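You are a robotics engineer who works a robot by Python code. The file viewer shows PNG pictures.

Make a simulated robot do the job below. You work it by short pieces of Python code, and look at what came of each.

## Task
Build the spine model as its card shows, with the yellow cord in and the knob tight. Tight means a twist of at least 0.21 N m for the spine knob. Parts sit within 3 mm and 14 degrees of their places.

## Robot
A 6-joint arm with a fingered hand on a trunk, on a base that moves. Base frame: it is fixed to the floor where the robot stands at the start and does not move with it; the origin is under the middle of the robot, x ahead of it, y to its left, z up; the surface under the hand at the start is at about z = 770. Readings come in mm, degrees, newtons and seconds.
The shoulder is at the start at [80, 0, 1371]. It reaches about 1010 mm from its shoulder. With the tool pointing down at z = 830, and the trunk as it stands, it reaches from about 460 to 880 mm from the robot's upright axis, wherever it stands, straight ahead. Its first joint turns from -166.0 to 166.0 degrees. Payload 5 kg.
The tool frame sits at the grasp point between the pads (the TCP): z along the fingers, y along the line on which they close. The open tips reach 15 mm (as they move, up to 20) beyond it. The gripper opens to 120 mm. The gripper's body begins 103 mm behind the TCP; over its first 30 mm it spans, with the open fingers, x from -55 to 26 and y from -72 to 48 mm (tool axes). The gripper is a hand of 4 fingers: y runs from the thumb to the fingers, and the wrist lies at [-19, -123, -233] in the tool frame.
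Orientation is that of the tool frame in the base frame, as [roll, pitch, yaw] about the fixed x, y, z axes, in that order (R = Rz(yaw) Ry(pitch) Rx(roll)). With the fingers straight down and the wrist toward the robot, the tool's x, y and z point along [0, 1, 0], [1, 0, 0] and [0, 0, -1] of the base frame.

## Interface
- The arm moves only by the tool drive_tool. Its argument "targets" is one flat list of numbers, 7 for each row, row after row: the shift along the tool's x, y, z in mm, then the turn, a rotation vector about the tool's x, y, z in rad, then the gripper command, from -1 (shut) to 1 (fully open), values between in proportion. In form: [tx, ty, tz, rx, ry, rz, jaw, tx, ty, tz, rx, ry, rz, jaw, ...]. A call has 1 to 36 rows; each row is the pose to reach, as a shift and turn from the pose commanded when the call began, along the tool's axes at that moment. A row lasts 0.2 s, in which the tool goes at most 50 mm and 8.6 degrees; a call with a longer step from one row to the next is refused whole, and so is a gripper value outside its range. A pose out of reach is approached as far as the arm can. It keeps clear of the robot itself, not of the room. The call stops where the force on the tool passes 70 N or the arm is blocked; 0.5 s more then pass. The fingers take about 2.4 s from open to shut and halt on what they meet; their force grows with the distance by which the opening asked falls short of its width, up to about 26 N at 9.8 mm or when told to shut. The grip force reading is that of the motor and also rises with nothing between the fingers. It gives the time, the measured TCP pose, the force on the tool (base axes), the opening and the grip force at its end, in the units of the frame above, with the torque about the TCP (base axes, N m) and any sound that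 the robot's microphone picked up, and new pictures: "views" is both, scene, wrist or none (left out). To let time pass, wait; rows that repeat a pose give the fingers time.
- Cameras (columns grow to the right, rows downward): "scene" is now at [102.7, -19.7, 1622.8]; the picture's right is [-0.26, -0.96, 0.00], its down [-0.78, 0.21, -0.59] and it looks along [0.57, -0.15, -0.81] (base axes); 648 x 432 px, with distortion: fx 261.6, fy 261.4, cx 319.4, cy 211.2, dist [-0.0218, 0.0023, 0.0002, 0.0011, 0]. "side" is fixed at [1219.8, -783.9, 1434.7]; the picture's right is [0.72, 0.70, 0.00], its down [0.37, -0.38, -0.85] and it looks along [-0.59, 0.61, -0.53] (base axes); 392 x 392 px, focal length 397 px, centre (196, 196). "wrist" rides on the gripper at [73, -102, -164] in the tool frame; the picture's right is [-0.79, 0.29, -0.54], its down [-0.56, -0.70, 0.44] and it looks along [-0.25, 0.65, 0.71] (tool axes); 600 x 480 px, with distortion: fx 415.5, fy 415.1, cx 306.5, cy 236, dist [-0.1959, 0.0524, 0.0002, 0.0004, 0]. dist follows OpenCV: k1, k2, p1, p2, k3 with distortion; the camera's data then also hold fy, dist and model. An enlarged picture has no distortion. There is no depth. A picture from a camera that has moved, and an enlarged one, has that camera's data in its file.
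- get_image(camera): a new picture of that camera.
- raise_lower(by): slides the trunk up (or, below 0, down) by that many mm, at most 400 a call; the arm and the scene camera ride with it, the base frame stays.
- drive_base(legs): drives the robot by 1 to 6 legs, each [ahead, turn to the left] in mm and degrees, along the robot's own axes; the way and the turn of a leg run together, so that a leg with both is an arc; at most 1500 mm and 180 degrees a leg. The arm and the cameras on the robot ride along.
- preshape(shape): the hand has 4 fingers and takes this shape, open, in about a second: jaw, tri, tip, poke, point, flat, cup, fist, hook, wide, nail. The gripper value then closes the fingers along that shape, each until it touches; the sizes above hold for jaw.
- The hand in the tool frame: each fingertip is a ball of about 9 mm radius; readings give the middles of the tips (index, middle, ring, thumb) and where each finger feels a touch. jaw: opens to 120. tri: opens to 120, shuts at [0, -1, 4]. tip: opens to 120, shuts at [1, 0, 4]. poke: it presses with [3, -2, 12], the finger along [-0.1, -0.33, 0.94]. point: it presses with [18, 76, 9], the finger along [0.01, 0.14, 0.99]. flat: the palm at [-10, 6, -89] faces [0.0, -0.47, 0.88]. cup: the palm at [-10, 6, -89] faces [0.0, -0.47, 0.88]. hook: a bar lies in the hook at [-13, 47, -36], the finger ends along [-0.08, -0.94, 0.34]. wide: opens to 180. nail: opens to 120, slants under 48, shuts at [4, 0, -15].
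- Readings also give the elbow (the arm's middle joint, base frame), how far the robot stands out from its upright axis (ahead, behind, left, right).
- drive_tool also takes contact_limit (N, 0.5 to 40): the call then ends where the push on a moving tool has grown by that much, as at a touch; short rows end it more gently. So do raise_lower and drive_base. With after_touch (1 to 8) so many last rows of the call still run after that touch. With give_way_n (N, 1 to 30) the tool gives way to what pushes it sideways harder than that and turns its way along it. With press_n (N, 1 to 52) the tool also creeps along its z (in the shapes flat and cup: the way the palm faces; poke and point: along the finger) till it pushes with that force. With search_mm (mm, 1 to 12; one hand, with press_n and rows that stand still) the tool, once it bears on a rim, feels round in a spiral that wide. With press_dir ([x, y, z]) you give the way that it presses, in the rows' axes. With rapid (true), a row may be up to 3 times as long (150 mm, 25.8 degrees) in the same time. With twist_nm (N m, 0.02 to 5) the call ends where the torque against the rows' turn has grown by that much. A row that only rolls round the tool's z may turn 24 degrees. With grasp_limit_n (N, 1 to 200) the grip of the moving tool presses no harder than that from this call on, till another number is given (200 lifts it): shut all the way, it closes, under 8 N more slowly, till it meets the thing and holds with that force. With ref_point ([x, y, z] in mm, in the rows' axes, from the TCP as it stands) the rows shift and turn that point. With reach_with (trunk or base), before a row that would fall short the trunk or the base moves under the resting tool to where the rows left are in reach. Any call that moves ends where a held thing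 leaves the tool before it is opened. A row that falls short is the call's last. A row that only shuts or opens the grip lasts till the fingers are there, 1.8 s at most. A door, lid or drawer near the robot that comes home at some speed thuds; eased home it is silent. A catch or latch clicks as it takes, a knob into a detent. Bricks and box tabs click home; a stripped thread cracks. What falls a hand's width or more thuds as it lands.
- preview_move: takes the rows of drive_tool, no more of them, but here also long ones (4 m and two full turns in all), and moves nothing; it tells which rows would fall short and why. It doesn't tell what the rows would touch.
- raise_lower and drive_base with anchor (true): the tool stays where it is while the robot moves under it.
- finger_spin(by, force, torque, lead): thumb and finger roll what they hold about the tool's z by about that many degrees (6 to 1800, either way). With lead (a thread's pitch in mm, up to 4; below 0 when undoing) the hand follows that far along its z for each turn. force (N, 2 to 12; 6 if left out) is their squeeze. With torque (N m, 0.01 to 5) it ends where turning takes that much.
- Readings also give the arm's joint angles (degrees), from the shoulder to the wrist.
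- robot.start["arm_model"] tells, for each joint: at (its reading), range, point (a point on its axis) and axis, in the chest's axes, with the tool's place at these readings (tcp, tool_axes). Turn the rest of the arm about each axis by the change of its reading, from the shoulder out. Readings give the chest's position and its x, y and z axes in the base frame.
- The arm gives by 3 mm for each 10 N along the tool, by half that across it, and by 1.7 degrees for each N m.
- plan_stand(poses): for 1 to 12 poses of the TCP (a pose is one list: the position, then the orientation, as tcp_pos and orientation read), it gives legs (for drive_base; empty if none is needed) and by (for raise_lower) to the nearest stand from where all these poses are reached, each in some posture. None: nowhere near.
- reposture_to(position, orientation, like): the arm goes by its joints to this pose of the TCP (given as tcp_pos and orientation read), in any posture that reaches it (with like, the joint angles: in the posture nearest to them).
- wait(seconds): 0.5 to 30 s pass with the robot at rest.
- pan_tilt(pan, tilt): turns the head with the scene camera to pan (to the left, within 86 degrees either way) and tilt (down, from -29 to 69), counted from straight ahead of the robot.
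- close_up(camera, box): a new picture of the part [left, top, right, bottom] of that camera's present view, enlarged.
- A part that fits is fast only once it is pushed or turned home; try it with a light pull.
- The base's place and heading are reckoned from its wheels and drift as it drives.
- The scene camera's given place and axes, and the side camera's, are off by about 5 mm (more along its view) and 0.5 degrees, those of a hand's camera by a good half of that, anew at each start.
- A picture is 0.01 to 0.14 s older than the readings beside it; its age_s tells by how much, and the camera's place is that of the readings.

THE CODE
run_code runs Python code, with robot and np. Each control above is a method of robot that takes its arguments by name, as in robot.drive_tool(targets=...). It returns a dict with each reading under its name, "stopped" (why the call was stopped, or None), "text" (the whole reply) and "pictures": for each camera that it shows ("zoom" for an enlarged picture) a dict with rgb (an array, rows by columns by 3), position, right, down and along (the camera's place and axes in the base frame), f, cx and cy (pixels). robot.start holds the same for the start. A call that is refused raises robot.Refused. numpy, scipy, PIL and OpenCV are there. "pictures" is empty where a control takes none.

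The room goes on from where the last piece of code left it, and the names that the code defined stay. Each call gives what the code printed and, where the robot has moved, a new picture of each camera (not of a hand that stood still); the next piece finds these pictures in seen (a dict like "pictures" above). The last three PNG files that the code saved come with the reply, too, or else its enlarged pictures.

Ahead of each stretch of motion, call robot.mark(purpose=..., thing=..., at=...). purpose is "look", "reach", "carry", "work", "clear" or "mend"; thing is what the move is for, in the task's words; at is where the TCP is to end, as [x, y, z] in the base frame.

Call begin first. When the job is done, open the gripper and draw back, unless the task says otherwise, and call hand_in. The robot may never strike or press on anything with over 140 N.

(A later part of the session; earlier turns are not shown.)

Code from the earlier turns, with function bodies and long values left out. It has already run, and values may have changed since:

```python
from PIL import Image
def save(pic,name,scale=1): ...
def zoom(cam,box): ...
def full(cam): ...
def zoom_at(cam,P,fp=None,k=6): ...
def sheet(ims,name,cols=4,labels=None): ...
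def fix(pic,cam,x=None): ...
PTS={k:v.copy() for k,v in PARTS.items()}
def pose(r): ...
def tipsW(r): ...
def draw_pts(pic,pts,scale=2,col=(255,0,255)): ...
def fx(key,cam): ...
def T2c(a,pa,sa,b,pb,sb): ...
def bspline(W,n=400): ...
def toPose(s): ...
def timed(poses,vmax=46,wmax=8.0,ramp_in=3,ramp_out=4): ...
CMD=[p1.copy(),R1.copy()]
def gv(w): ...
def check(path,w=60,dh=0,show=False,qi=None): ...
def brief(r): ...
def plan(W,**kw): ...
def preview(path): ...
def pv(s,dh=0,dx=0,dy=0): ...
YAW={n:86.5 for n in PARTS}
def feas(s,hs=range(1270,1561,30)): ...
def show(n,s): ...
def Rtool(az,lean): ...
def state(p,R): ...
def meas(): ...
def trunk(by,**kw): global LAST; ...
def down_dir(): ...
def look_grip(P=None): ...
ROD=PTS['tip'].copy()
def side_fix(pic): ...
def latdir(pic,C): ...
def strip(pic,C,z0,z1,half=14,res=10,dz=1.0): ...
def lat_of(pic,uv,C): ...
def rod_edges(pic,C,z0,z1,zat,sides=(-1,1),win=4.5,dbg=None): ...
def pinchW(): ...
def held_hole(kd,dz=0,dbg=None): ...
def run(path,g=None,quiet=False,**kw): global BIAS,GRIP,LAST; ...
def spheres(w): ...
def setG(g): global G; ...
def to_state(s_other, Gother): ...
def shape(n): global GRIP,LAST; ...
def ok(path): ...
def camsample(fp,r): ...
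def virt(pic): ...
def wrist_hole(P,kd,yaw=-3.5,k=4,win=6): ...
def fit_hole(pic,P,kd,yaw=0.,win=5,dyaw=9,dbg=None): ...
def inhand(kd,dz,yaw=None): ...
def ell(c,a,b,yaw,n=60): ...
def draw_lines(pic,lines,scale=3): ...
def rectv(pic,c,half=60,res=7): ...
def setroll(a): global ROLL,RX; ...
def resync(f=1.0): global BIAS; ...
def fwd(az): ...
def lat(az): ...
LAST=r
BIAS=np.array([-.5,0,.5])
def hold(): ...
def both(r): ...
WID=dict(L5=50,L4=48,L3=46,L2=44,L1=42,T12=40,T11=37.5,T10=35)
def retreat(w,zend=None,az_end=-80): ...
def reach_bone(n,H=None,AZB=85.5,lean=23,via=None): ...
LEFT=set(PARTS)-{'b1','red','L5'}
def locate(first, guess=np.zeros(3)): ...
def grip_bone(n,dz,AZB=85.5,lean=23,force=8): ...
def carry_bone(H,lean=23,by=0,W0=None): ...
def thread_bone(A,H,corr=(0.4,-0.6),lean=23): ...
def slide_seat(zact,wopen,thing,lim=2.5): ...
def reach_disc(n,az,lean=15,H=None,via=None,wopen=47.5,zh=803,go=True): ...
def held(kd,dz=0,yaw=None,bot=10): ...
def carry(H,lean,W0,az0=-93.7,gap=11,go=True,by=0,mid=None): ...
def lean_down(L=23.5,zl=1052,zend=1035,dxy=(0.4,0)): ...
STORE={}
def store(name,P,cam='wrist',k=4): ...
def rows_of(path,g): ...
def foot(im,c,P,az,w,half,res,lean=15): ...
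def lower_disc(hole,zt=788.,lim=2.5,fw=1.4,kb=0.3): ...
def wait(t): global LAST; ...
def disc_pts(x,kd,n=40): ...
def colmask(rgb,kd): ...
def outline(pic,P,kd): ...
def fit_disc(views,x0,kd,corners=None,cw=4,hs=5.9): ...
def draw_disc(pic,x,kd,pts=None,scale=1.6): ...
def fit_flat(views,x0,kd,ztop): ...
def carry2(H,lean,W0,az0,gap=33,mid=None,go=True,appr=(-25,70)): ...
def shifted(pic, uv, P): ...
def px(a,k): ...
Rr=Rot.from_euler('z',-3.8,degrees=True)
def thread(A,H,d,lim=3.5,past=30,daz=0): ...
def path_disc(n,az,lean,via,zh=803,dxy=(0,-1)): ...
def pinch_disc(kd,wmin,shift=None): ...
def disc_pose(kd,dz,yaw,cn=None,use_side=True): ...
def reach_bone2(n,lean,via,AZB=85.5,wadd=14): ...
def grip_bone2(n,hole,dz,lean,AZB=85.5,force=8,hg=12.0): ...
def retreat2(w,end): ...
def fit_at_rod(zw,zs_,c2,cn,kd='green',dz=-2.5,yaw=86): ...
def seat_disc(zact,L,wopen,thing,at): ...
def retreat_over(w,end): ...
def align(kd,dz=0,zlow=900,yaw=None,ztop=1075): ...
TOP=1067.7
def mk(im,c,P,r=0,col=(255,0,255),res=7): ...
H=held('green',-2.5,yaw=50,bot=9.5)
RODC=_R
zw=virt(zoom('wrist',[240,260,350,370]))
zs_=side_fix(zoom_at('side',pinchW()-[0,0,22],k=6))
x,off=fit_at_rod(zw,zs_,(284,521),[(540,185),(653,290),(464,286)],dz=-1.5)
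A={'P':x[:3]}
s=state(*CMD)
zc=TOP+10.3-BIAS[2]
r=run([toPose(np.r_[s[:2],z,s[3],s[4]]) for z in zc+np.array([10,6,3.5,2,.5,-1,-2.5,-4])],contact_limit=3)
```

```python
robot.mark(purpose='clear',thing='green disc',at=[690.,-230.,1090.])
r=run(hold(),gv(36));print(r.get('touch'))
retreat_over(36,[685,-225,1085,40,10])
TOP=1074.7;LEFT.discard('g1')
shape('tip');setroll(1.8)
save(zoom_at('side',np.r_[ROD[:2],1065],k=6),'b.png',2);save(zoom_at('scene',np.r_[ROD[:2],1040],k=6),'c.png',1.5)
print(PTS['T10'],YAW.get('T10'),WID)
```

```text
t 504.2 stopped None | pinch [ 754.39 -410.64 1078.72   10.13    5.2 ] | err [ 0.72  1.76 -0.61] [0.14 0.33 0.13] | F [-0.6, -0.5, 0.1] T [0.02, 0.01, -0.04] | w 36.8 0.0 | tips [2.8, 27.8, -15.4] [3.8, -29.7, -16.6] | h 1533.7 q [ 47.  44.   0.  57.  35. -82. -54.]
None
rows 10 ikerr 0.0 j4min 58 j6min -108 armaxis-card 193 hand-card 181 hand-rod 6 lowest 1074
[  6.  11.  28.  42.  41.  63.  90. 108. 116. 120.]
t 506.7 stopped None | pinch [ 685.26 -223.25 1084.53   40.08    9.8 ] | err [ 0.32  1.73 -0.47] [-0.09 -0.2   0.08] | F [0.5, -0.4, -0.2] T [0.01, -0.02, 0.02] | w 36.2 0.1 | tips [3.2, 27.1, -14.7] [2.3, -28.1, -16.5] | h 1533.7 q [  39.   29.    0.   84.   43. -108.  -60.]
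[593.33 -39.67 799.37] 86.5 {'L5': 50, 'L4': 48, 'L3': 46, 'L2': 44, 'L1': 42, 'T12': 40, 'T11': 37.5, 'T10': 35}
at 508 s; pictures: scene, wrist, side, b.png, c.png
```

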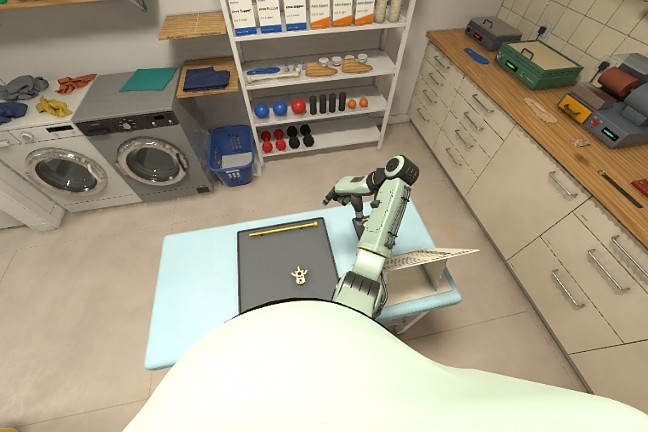

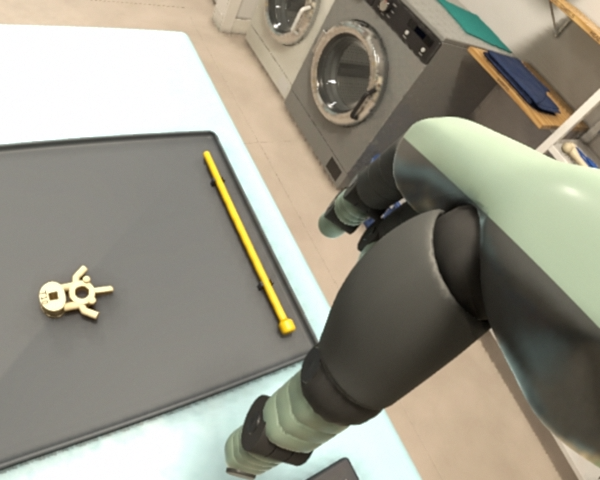

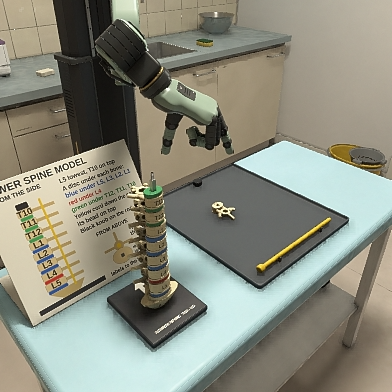

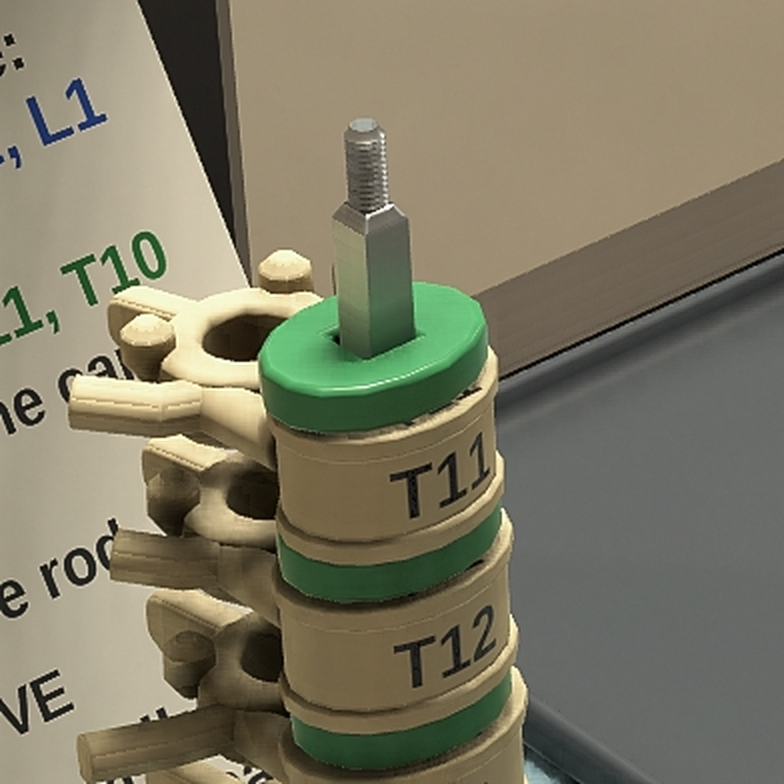

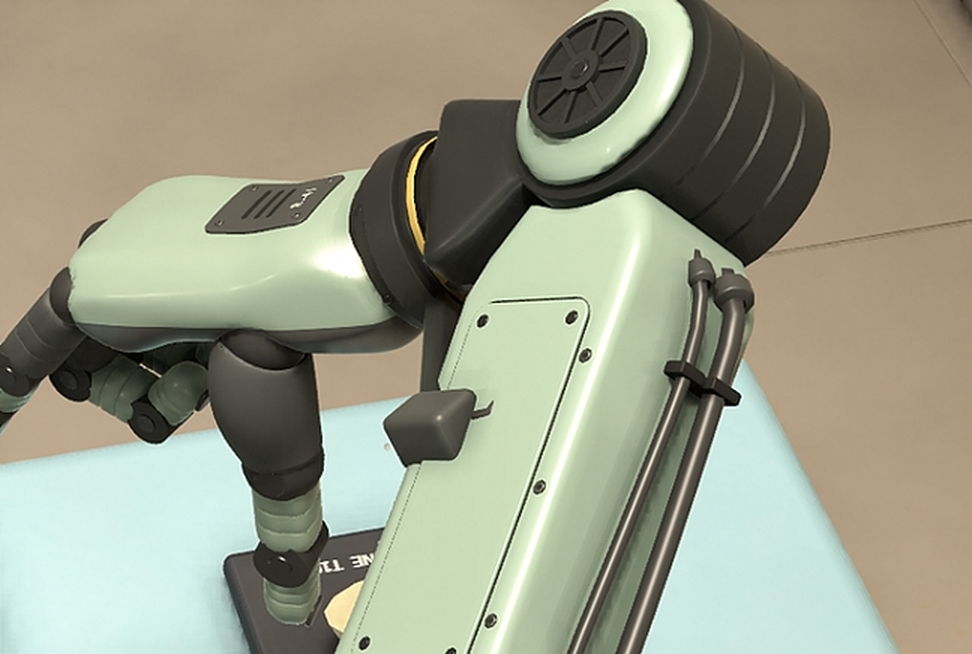

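```python
for nm,P in (('bead',(837,-168,795)),('crad1',(841,-110,790)),('crad2',(854,70,790)),('end',(858,130,795))):
    store(nm+'_wF',np.array(P,float),'wrist',6)
STORE['shiftF']=BIAS.copy()
sheet([STORE[n+'_wF']['rgb'] for n in ('bead','crad1','crad2','end')],'a.png',2)
via=[np.r_[650,-130,960,62,10]]
sh=reach_bone2('T10',8,via)
print(sh,BIAS)
```

```text
rows 12 ikerr 0.0 j4min 58 j6min -108 armaxis-card 143 hand-card 86 hand-rod 122 lowest 799
t 510.7 stopped None | pinch [592.59 -43.89 812.66  85.76   8.1 ] | err [-2.74 -1.73  2.66] [0.3  0.08 0.26] | F [0.2, -0.8, 0.3] T [0.0, 0.01, -0.01] | w 50.8 0.4 | tips [-0.1, 33.2, 5.6] [0.9, -37.2, 2.9] | h 1533.7 q [  21.   18.    0.   58.   35.  -96. -107.]
no locate
[587.82 -44.05 797.77] -5.040209126695761 [9.3 9. ]
[ 0.    0.   -1.59] [-1.64 -1.04  1.59]
at 511 s; pictures: scene, wrist, side, a.png, b.png, c.png
```

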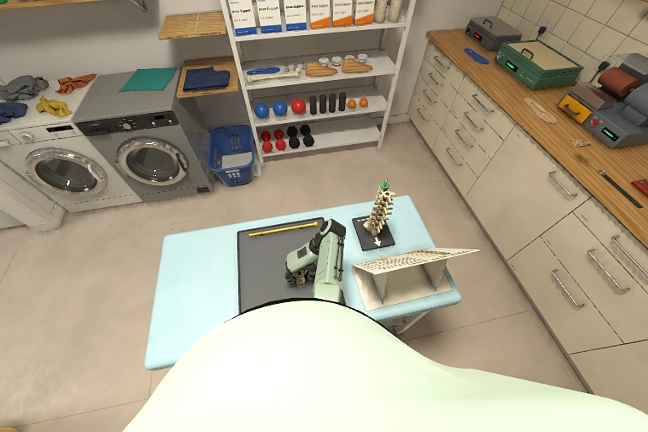

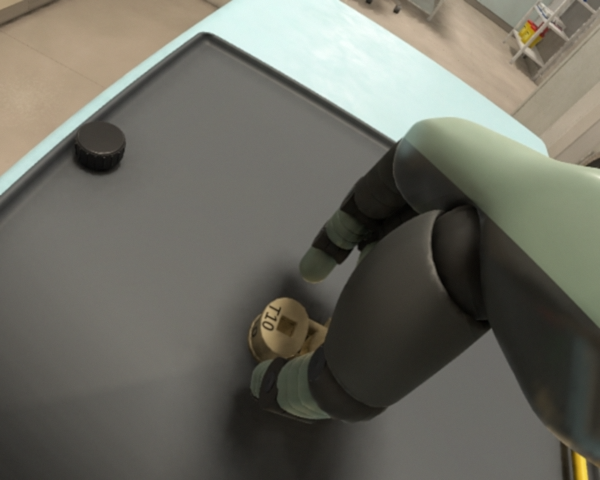

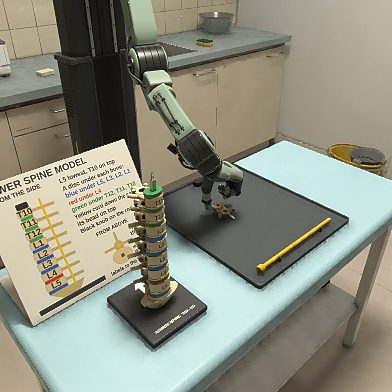

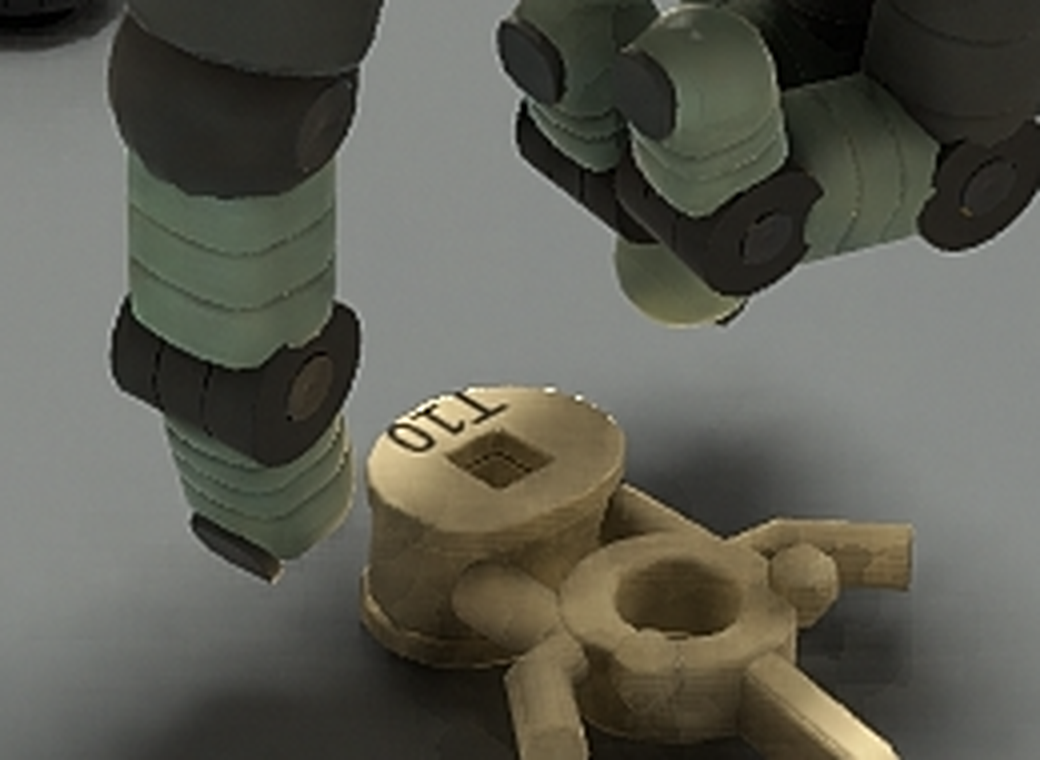

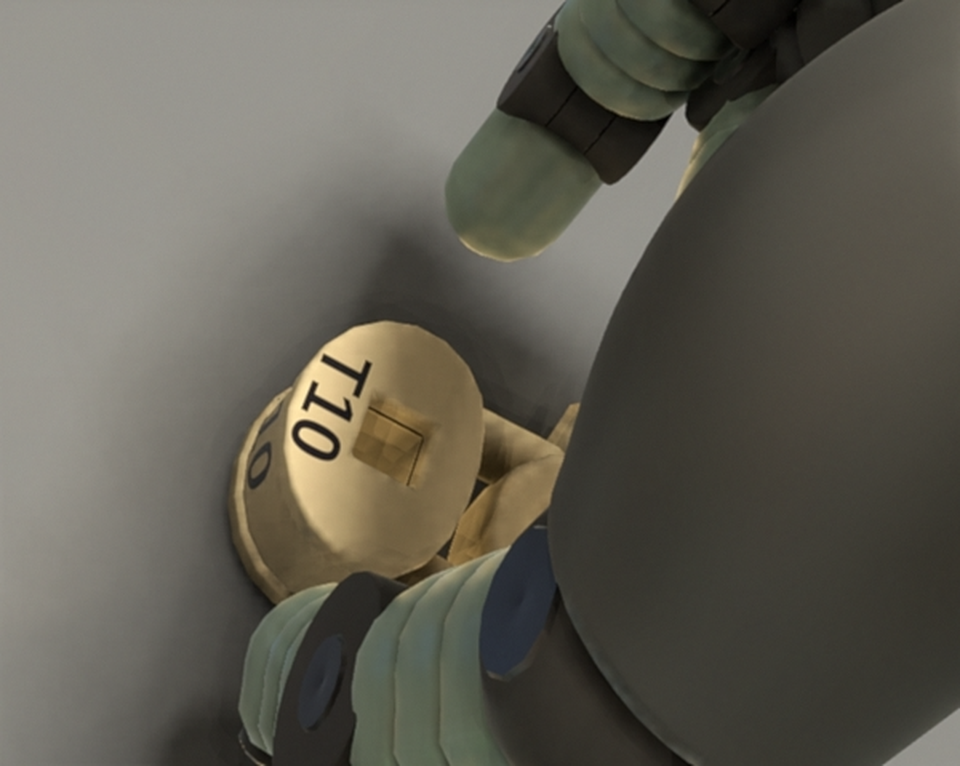

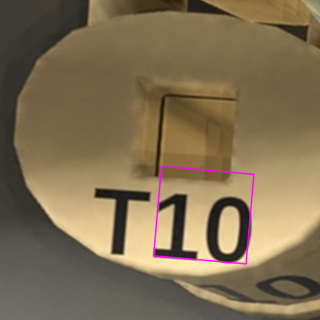

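```python
store('knob_wG',np.array([448,25,795.]),'wrist',6);STORE['shiftG']=0.5*(BIAS+pose(LAST)[0]-CMD[0])
o=wrist_hole(np.array([596.3,-42.4,797.3]),'bone',win=2.5);print(o['P'],o['yaw'],o['size']);Image.fromarray(o['img']).save('c.png')
save(STORE['knob_wG'],'a.png',1.3)
sheet([STORE[n+'_wF']['rgb'] for n in ('bead','crad1','crad2','end')],'b.png',2)
```

```text
[595.62 -44.23 797.3 ] -4.037369295815149 [10.2  8.5]
at 511 s; pictures: c.png, a.png, b.png
```

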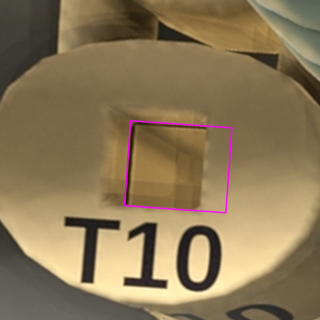

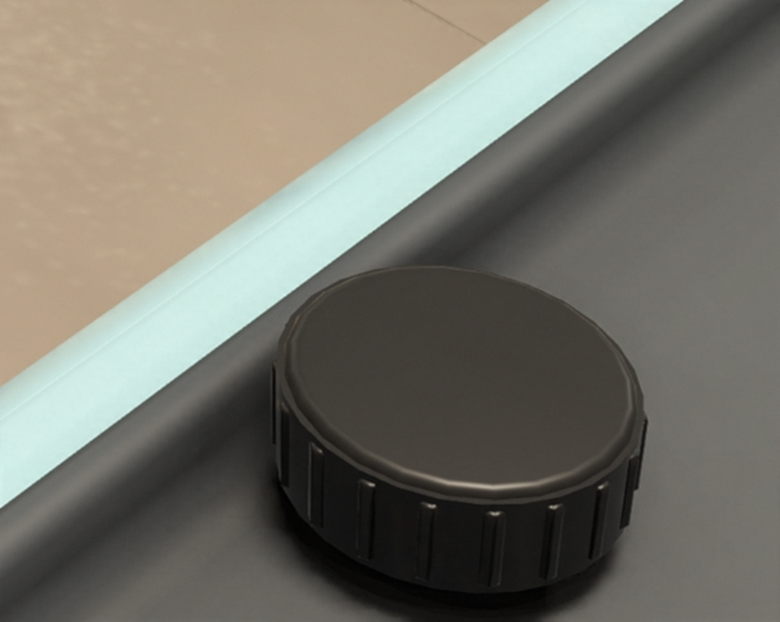

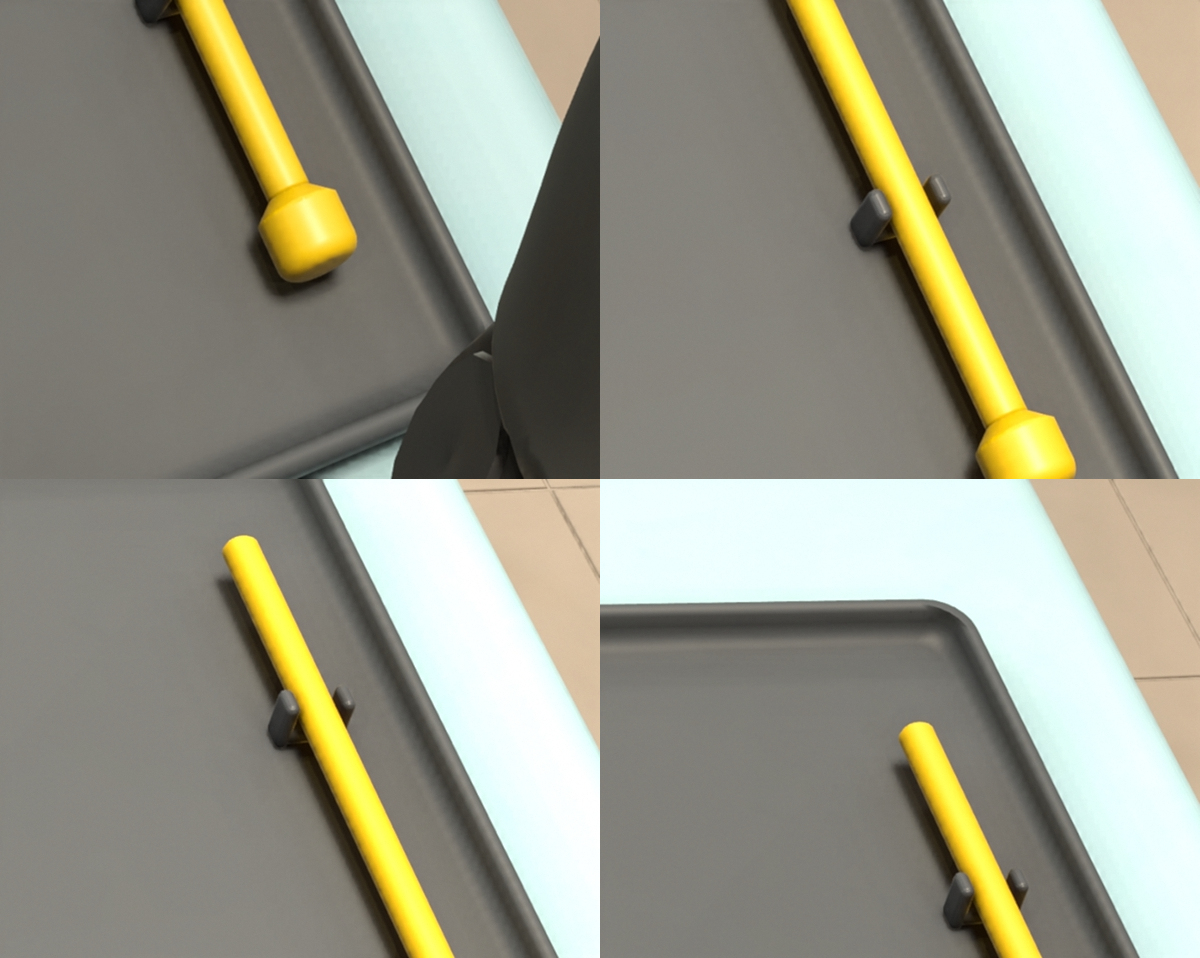

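```python
H=grip_bone2('T10',np.array([596.6,-42.0,797.3]),2.0,8,hg=11.5);print(H)
o=wrist_hole(state(*CMD)[:3]+[0,0,H['top']],'bone',win=3);Image.fromarray(o['img']).save('c.png');print(state(*CMD))
look_grip()
```

```text
t 512.1 stopped None | pinch [596.28 -41.19 791.16  85.47   8.2 ] | err [-1.25  0.27  2.66] [ 0.21  0.18 -0.03] | F [0.2, 0.5, -0.1] T [-0.02, 0.01, 0.01] | w 48.7 0.0 | tips [-0.1, 33.2, 5.6] [0.2, -35.1, 3.9] | h 1533.7 q [  21.   20.    0.   52.   35.  -92. -109.]
None
t 513.8 stopped None | pinch [595.88 -41.19 791.06  85.47   8.2 ] | err [-1.65  0.27  2.56] [ 0.21  0.18 -0.03] | F [0.6, 0.4, 0.3] T [-0.01, 0.0, 0.02] | w 30.0 8.4 | tips [1.5, 24.9, 4.6] [-0.1, -23.8, 3.0] | h 1533.7 q [  21.   20.    0.   52.   35.  -92. -109.]
[[0.9, 17.9, 4.7], None, None, [1.9, -15.8, 3.7]]
in hand: forward 1.34 toward index 0.49 yaw -1.8 [9.1 8.6]
{'kd': 'bone', 'top': np.float64(7.30815530413463), 'bot': np.float64(14.058461382383143), 'f': np.float64(1.343988945708666), 'l': np.float64(0.4885693058442477), 'yaw': np.float64(-1.7644249015866507)}
[597.54 -41.47 788.5   85.5    8.  ]
at 514 s; pictures: scene, wrist, side, c.png, a.png, b.png
```

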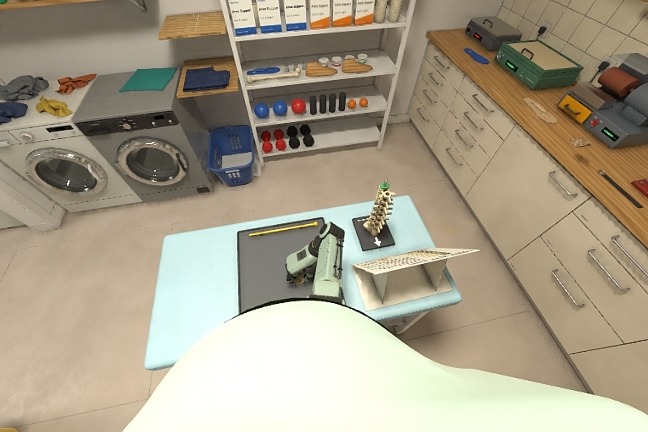

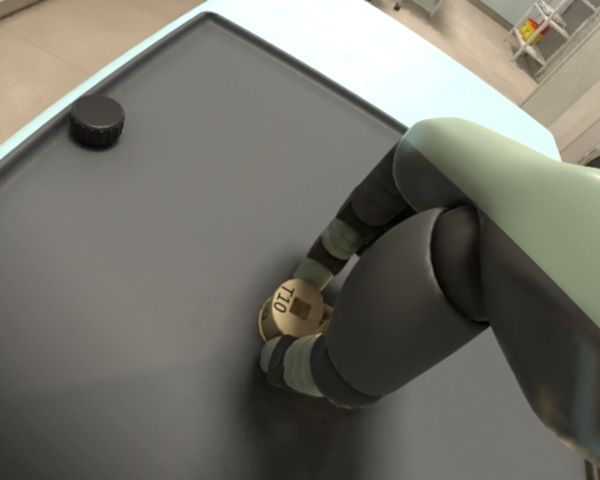

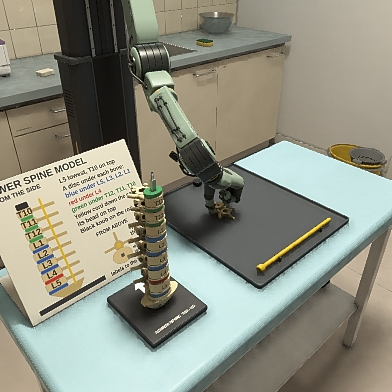

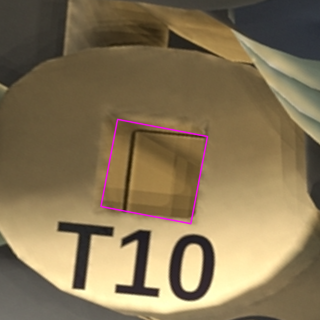

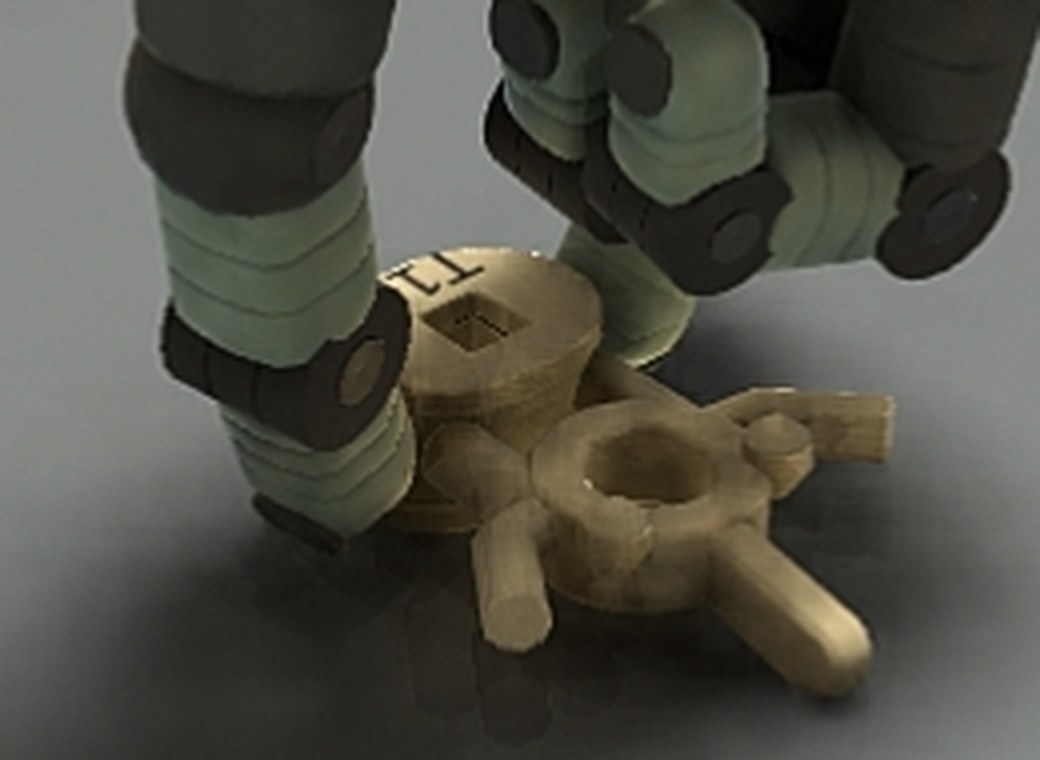

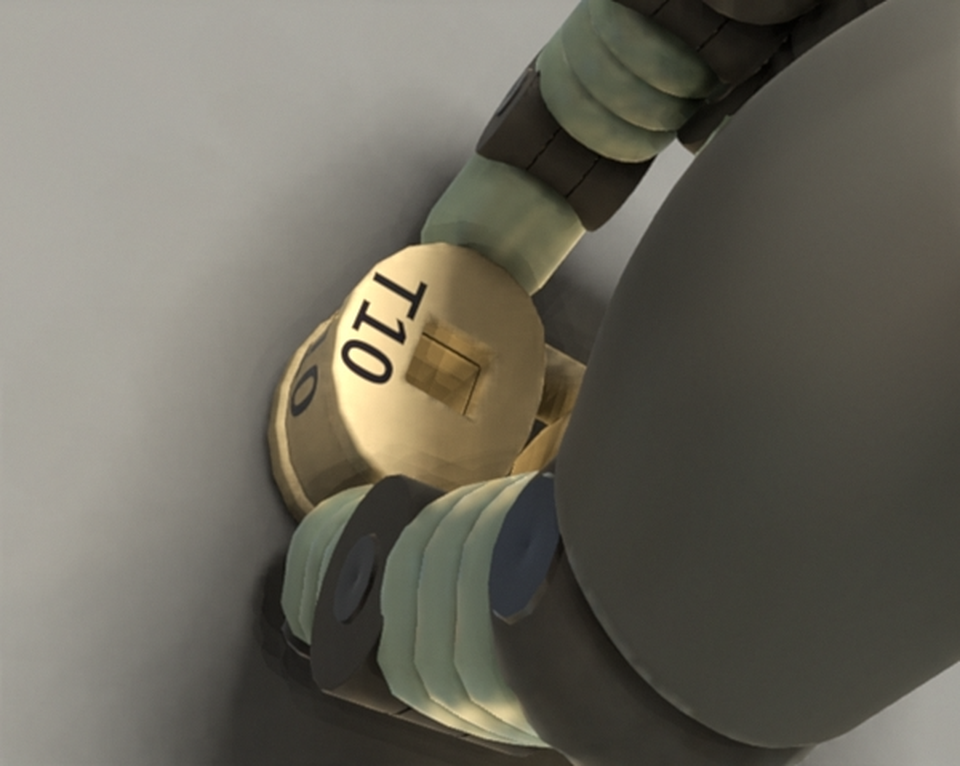

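```python
H.update(top=8.0,bot=13.0,f=0.9,l=0.6)
W0=[np.array([0,0,18,0,0.]),np.array([3,-3,60,-5,0.]),np.array([25,-35,150,-50,0.])]
mid=[np.r_[670,-190,1080,-35,8]]
s=state(*CMD);AZR=-93.7-H['yaw'];xy=RODC+[0.3,-0.5]-H['f']*fwd(AZR)-H['l']*lat(AZR);zh=1112.3+H['bot']+11
W=[s+w for w in W0]+mid+[np.r_[xy+[-25,70],zh+55,AZR,8],np.r_[xy,zh+42,AZR,8],np.r_[xy,zh+22,AZR,8],np.r_[xy,zh+11,AZR,8],np.r_[xy,zh,AZR,8]]
path=plan(W,ramp_out=6);T=check(path,w=40);assert ok(path) and T[:,3].min()>85 and T[:,4].min()>30
r=run(path);print(r.get('touch'));assert both(r)
inhand('bone',H['top'],yaw=-3.7)
A=align('bone',dz=H['top'],zlow=1079,ztop=1094)
save(A['s'],'a.png',2.4);save(zoom('wrist',[230,260,350,380]),'b.png',1.6)
```

```text
rows 29 ikerr 0.0 j4min 55 j6min -103 armaxis-card 135 hand-card 86 hand-rod 22 lowest 789
t 520.1 stopped None | pinch [ 752.55 -404.63 1136.06  -91.96    7.6 ] | err [ 0.36  0.11 -0.24] [ 0.31  0.39 -0.02] | F [-0.7, -0.9, 0.6] T [0.02, 0.01, 0.03] | w 27.9 8.0 | tips [0.4, 23.9, 5.1] [1.1, -24.6, 4.9] | h 1533.7 q [ 28.  36.   0.  84. -31. -94.  57.]
[[1.7, 18.2, 4.8], None, None, [2.6, -16.5, 4.0]]
in hand: forward 1.98 toward index -0.14 yaw -3.1 [9.  9.1]
hole [ 753.61 -406.11 1142.94] resid 0.83 rel pinch [ 1.05 -1.47  6.88] yaw w/s -4.8 -2.0 size [9.  9.1] [9.8 9. ]
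rod wrist [ 3.45  3.9  -0.01] side [0.62 0.05 0.01] | hole-rod [ 5.34 -4.06]  by triangulation [ 2.25 -0.61]  by reading [1.2  0.87]
at 520 s; pictures: scene, wrist, side, c.png, a.png, b.png
```

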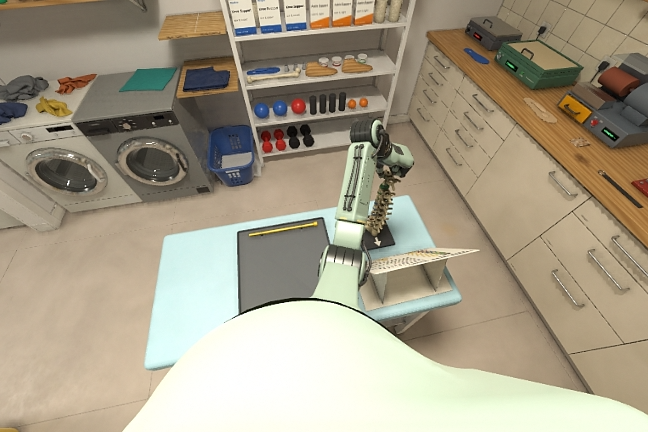

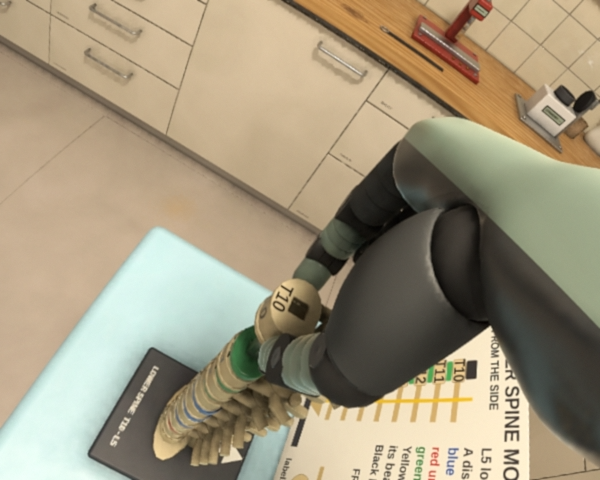

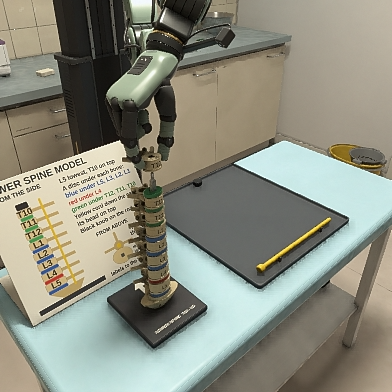

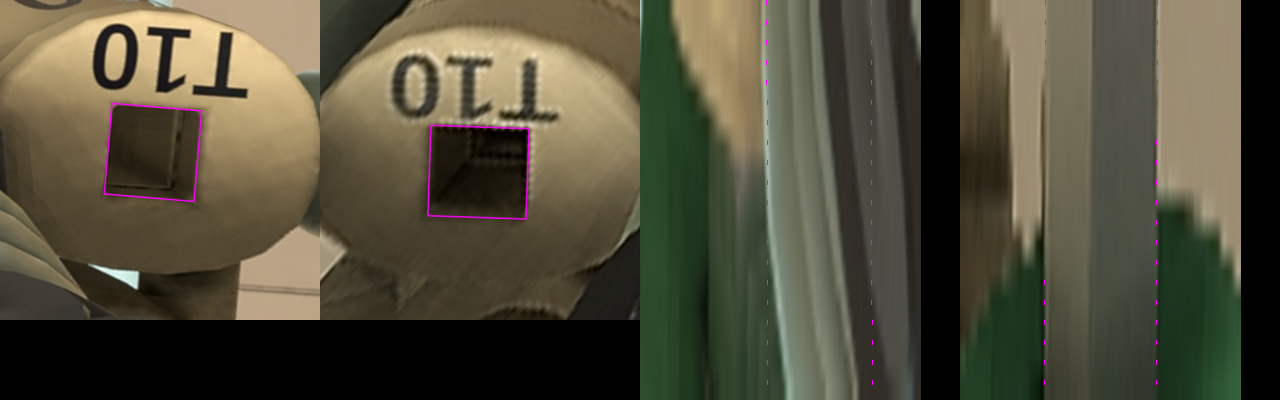

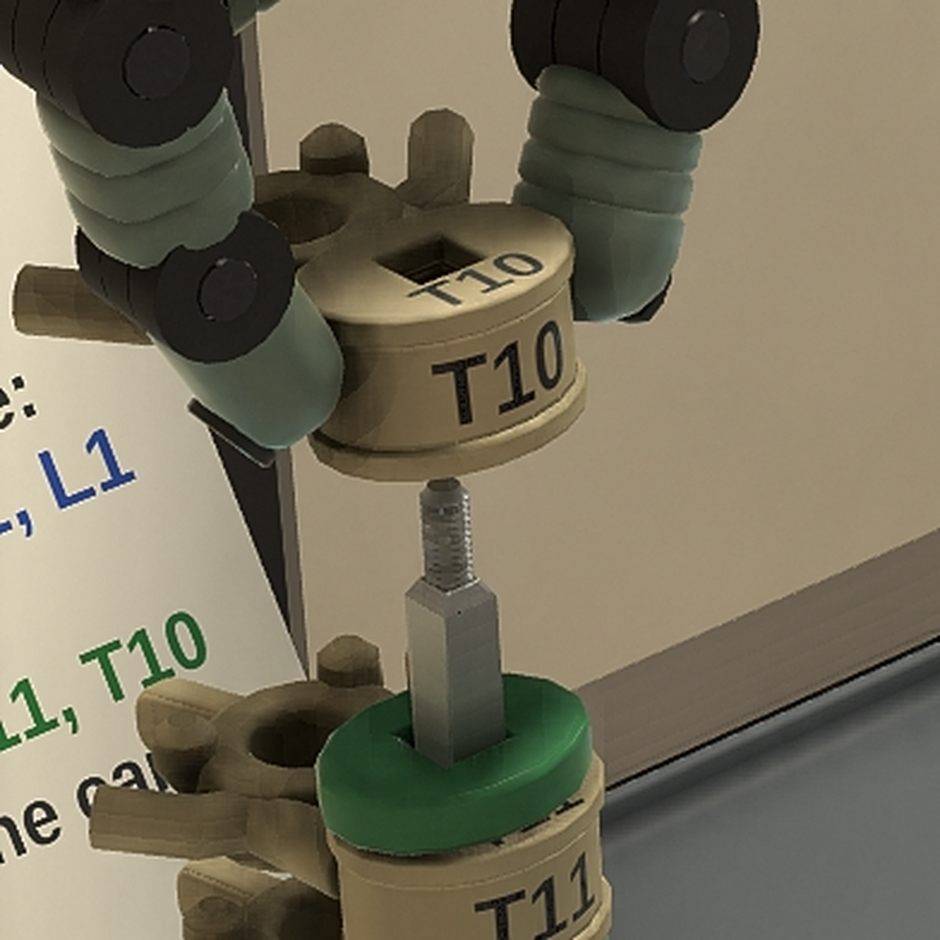

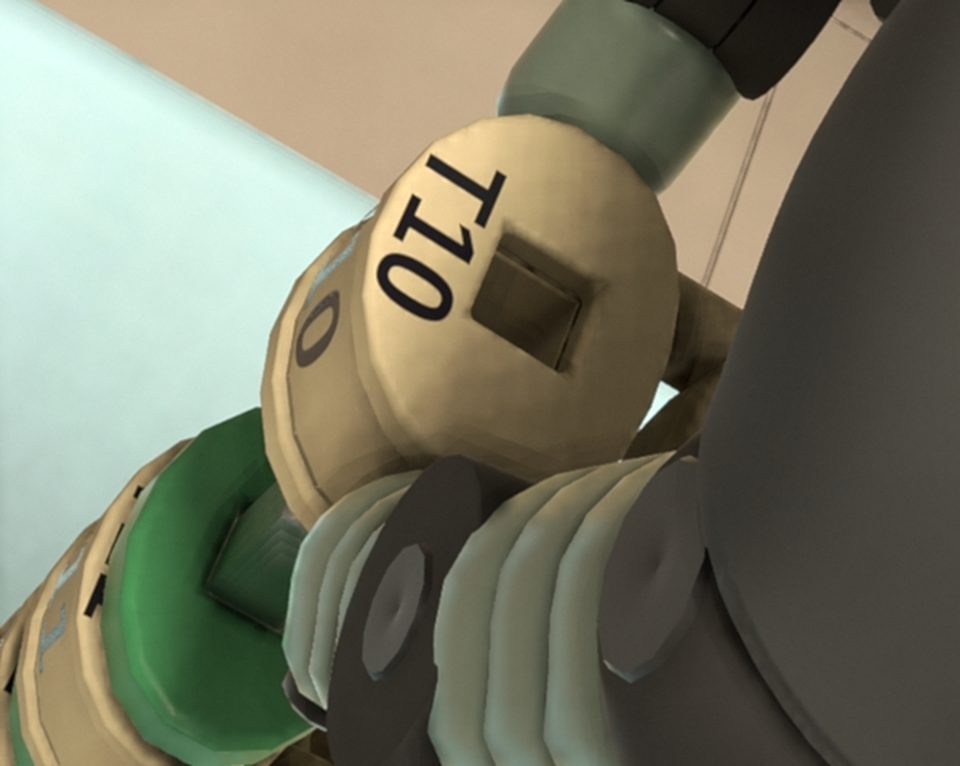

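```python
w,s_=A['w'],A['s'];M=np.array([latdir(w,ROD)[0][:2],latdir(s_,ROD)[0][:2]]);print(M)
l=M@A['off'];print(l)
for rw in (-2.4,-2.0,-1.5): print(rw,np.linalg.solve(M,[l[0]+3.9-rw,l[1]]))
zw=fix(zoom('wrist',[230,260,350,380]),'wrist')
Image.fromarray(draw_pts(zw,[np.r_[ROD[:2],z]+Rr.apply([a,b_,0]) for z in (1074.7,1085) for a in (4,-4) for b_ in (4,-4)],scale=1.6)).save('a.png')
```

```text
[[-0.9   0.44]
 [ 0.63  0.78]]
[-6.58  0.22]
-2.4 [0.32 0.03]
-2.0 [ 0.64 -0.23]
-1.5 [ 1.04 -0.56]
at 520 s; pictures: a.png
```

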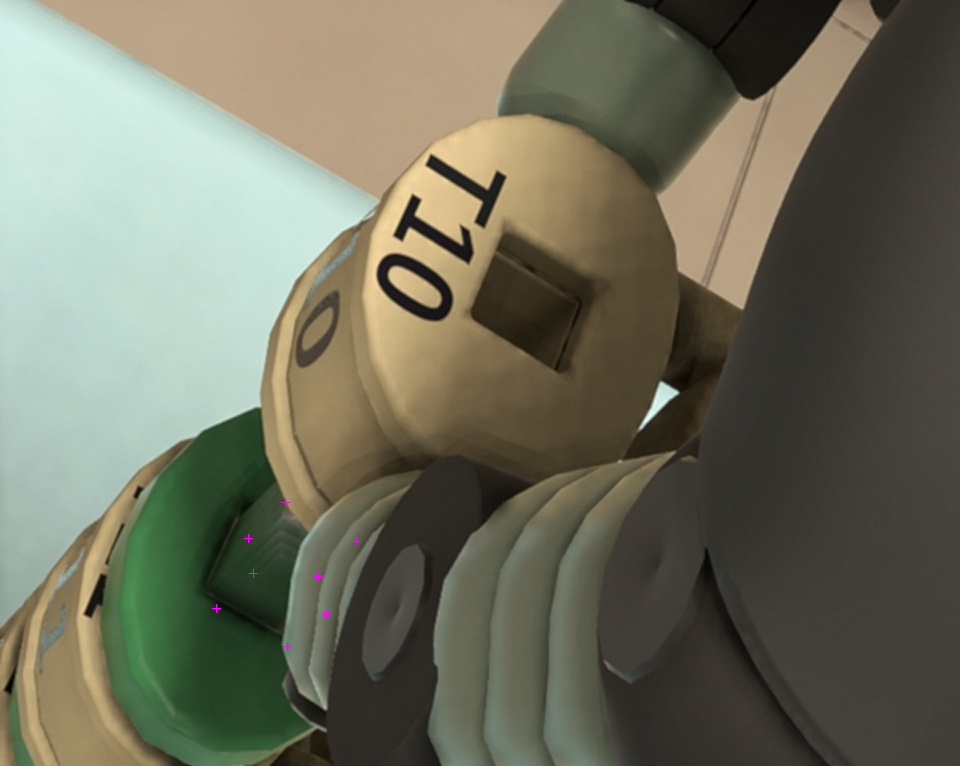

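```python
r=thread(A,H,np.array([-0.4,0.2]),lim=4.5,past=28)
if not r['stopped']: slide_seat(TOP+13.5,46,'bone T10')
```

```text
t 523.1 stopped None | pinch [ 750.35 -405.15 1100.55  -91.99    7.6 ] | err [-1.44 -0.59  1.9 ] [ 0.11  0.4  -0.05] | F [-1.7, 1.0, 0.3] T [0.0, -0.01, -0.05] | w 27.2 8.1 | tips [1.1, 19.3, 3.7] [0.6, -21.5, 2.9] | h 1533.7 q [ 28.  34.   0.  81. -31. -90.  60.]
[[2.3, 17.3, 3.9], None, None, [0.9, -17.0, 3.0]]
in hand: forward 3.78 toward index -0.81 yaw 0.0 [9.5 9.6]
t 524.5 stopped stopped in row 4: the force on the tool changed by as much as was asked; the commanded pose now lies on the row's line, as far along as the tool got | pinch [ 749.46 -404.54 1090.76  -92.06    7.7 ] | err [-1.41 -0.54  1.47] [ 0.31  0.29 -0.12] | F [-1.1, -0.6, 0.1] T [-0.01, 0.01, -0.01] | w 27.6 7.3 | tips [1.0, 20.6, 3.8] [1.1, -19.5, 3.3] | h 1533.7 q [ 28.  34.   0.  80. -31. -89.  60.]
seated at 1090.7568686647405 expected 1088.2
t 526.2 stopped None | pinch [ 750.46 -404.55 1092.45  -91.99    7.7 ] | err [-0.41 -0.54  3.17] [ 0.11  0.3  -0.05] | F [-1.0, 0.2, 0.4] T [0.01, 0.03, -0.01] | w 48.7 0.1 | tips [-0.6, 32.0, 3.8] [0.6, -33.6, 3.2] | h 1533.7 q [ 28.  34.   0.  80. -31. -89.  60.]
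at 526 s; pictures: scene, wrist, side, a.png
```

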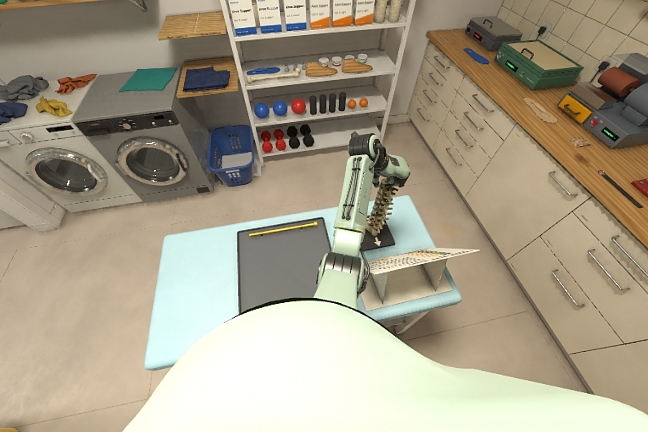

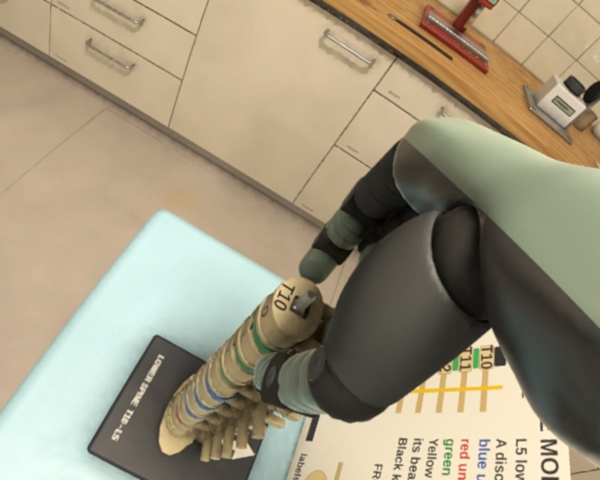

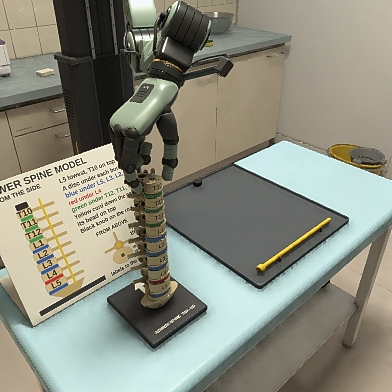

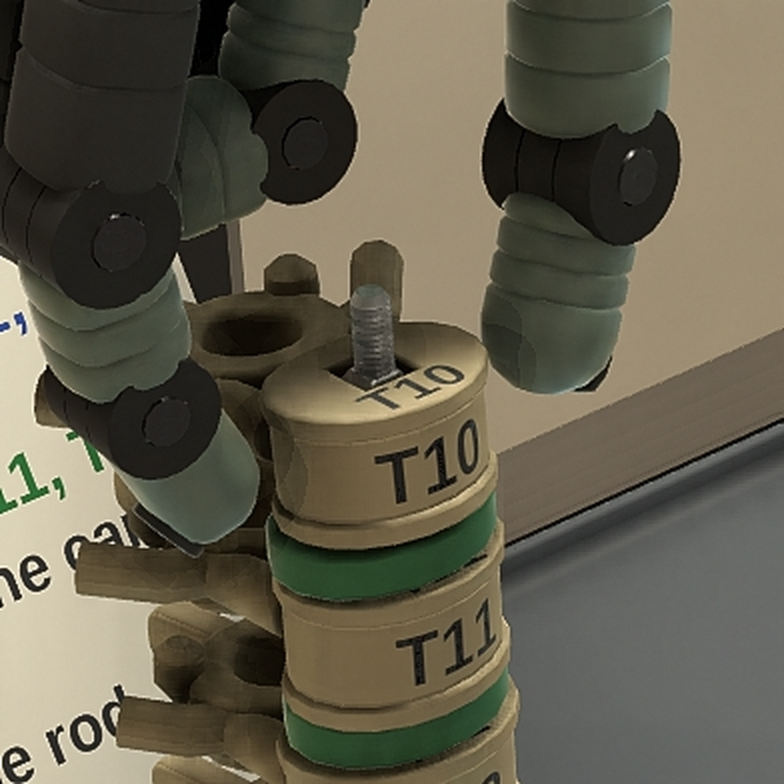

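```python
P=np.r_[ROD[:2],1099.];dbg=[]
w=fix(zoom_at('wrist',P,fix(full('wrist'),'wrist'),5),'wrist');s_=side_fix(zoom_at('side',P-[0,0,15],k=6))
pts=[np.r_[ROD[:2],1112.3]]+[np.r_[ROD[:2],1096]+Rr.apply([a,b_,0]) for a in (5,-5) for b_ in (5,-5)]
Image.fromarray(draw_pts(w,pts,scale=1.6)).save('a.png');Image.fromarray(draw_pts(s_,pts,scale=2.6)).save('b.png')
```

```text
at 526 s; pictures: a.png, b.png
```

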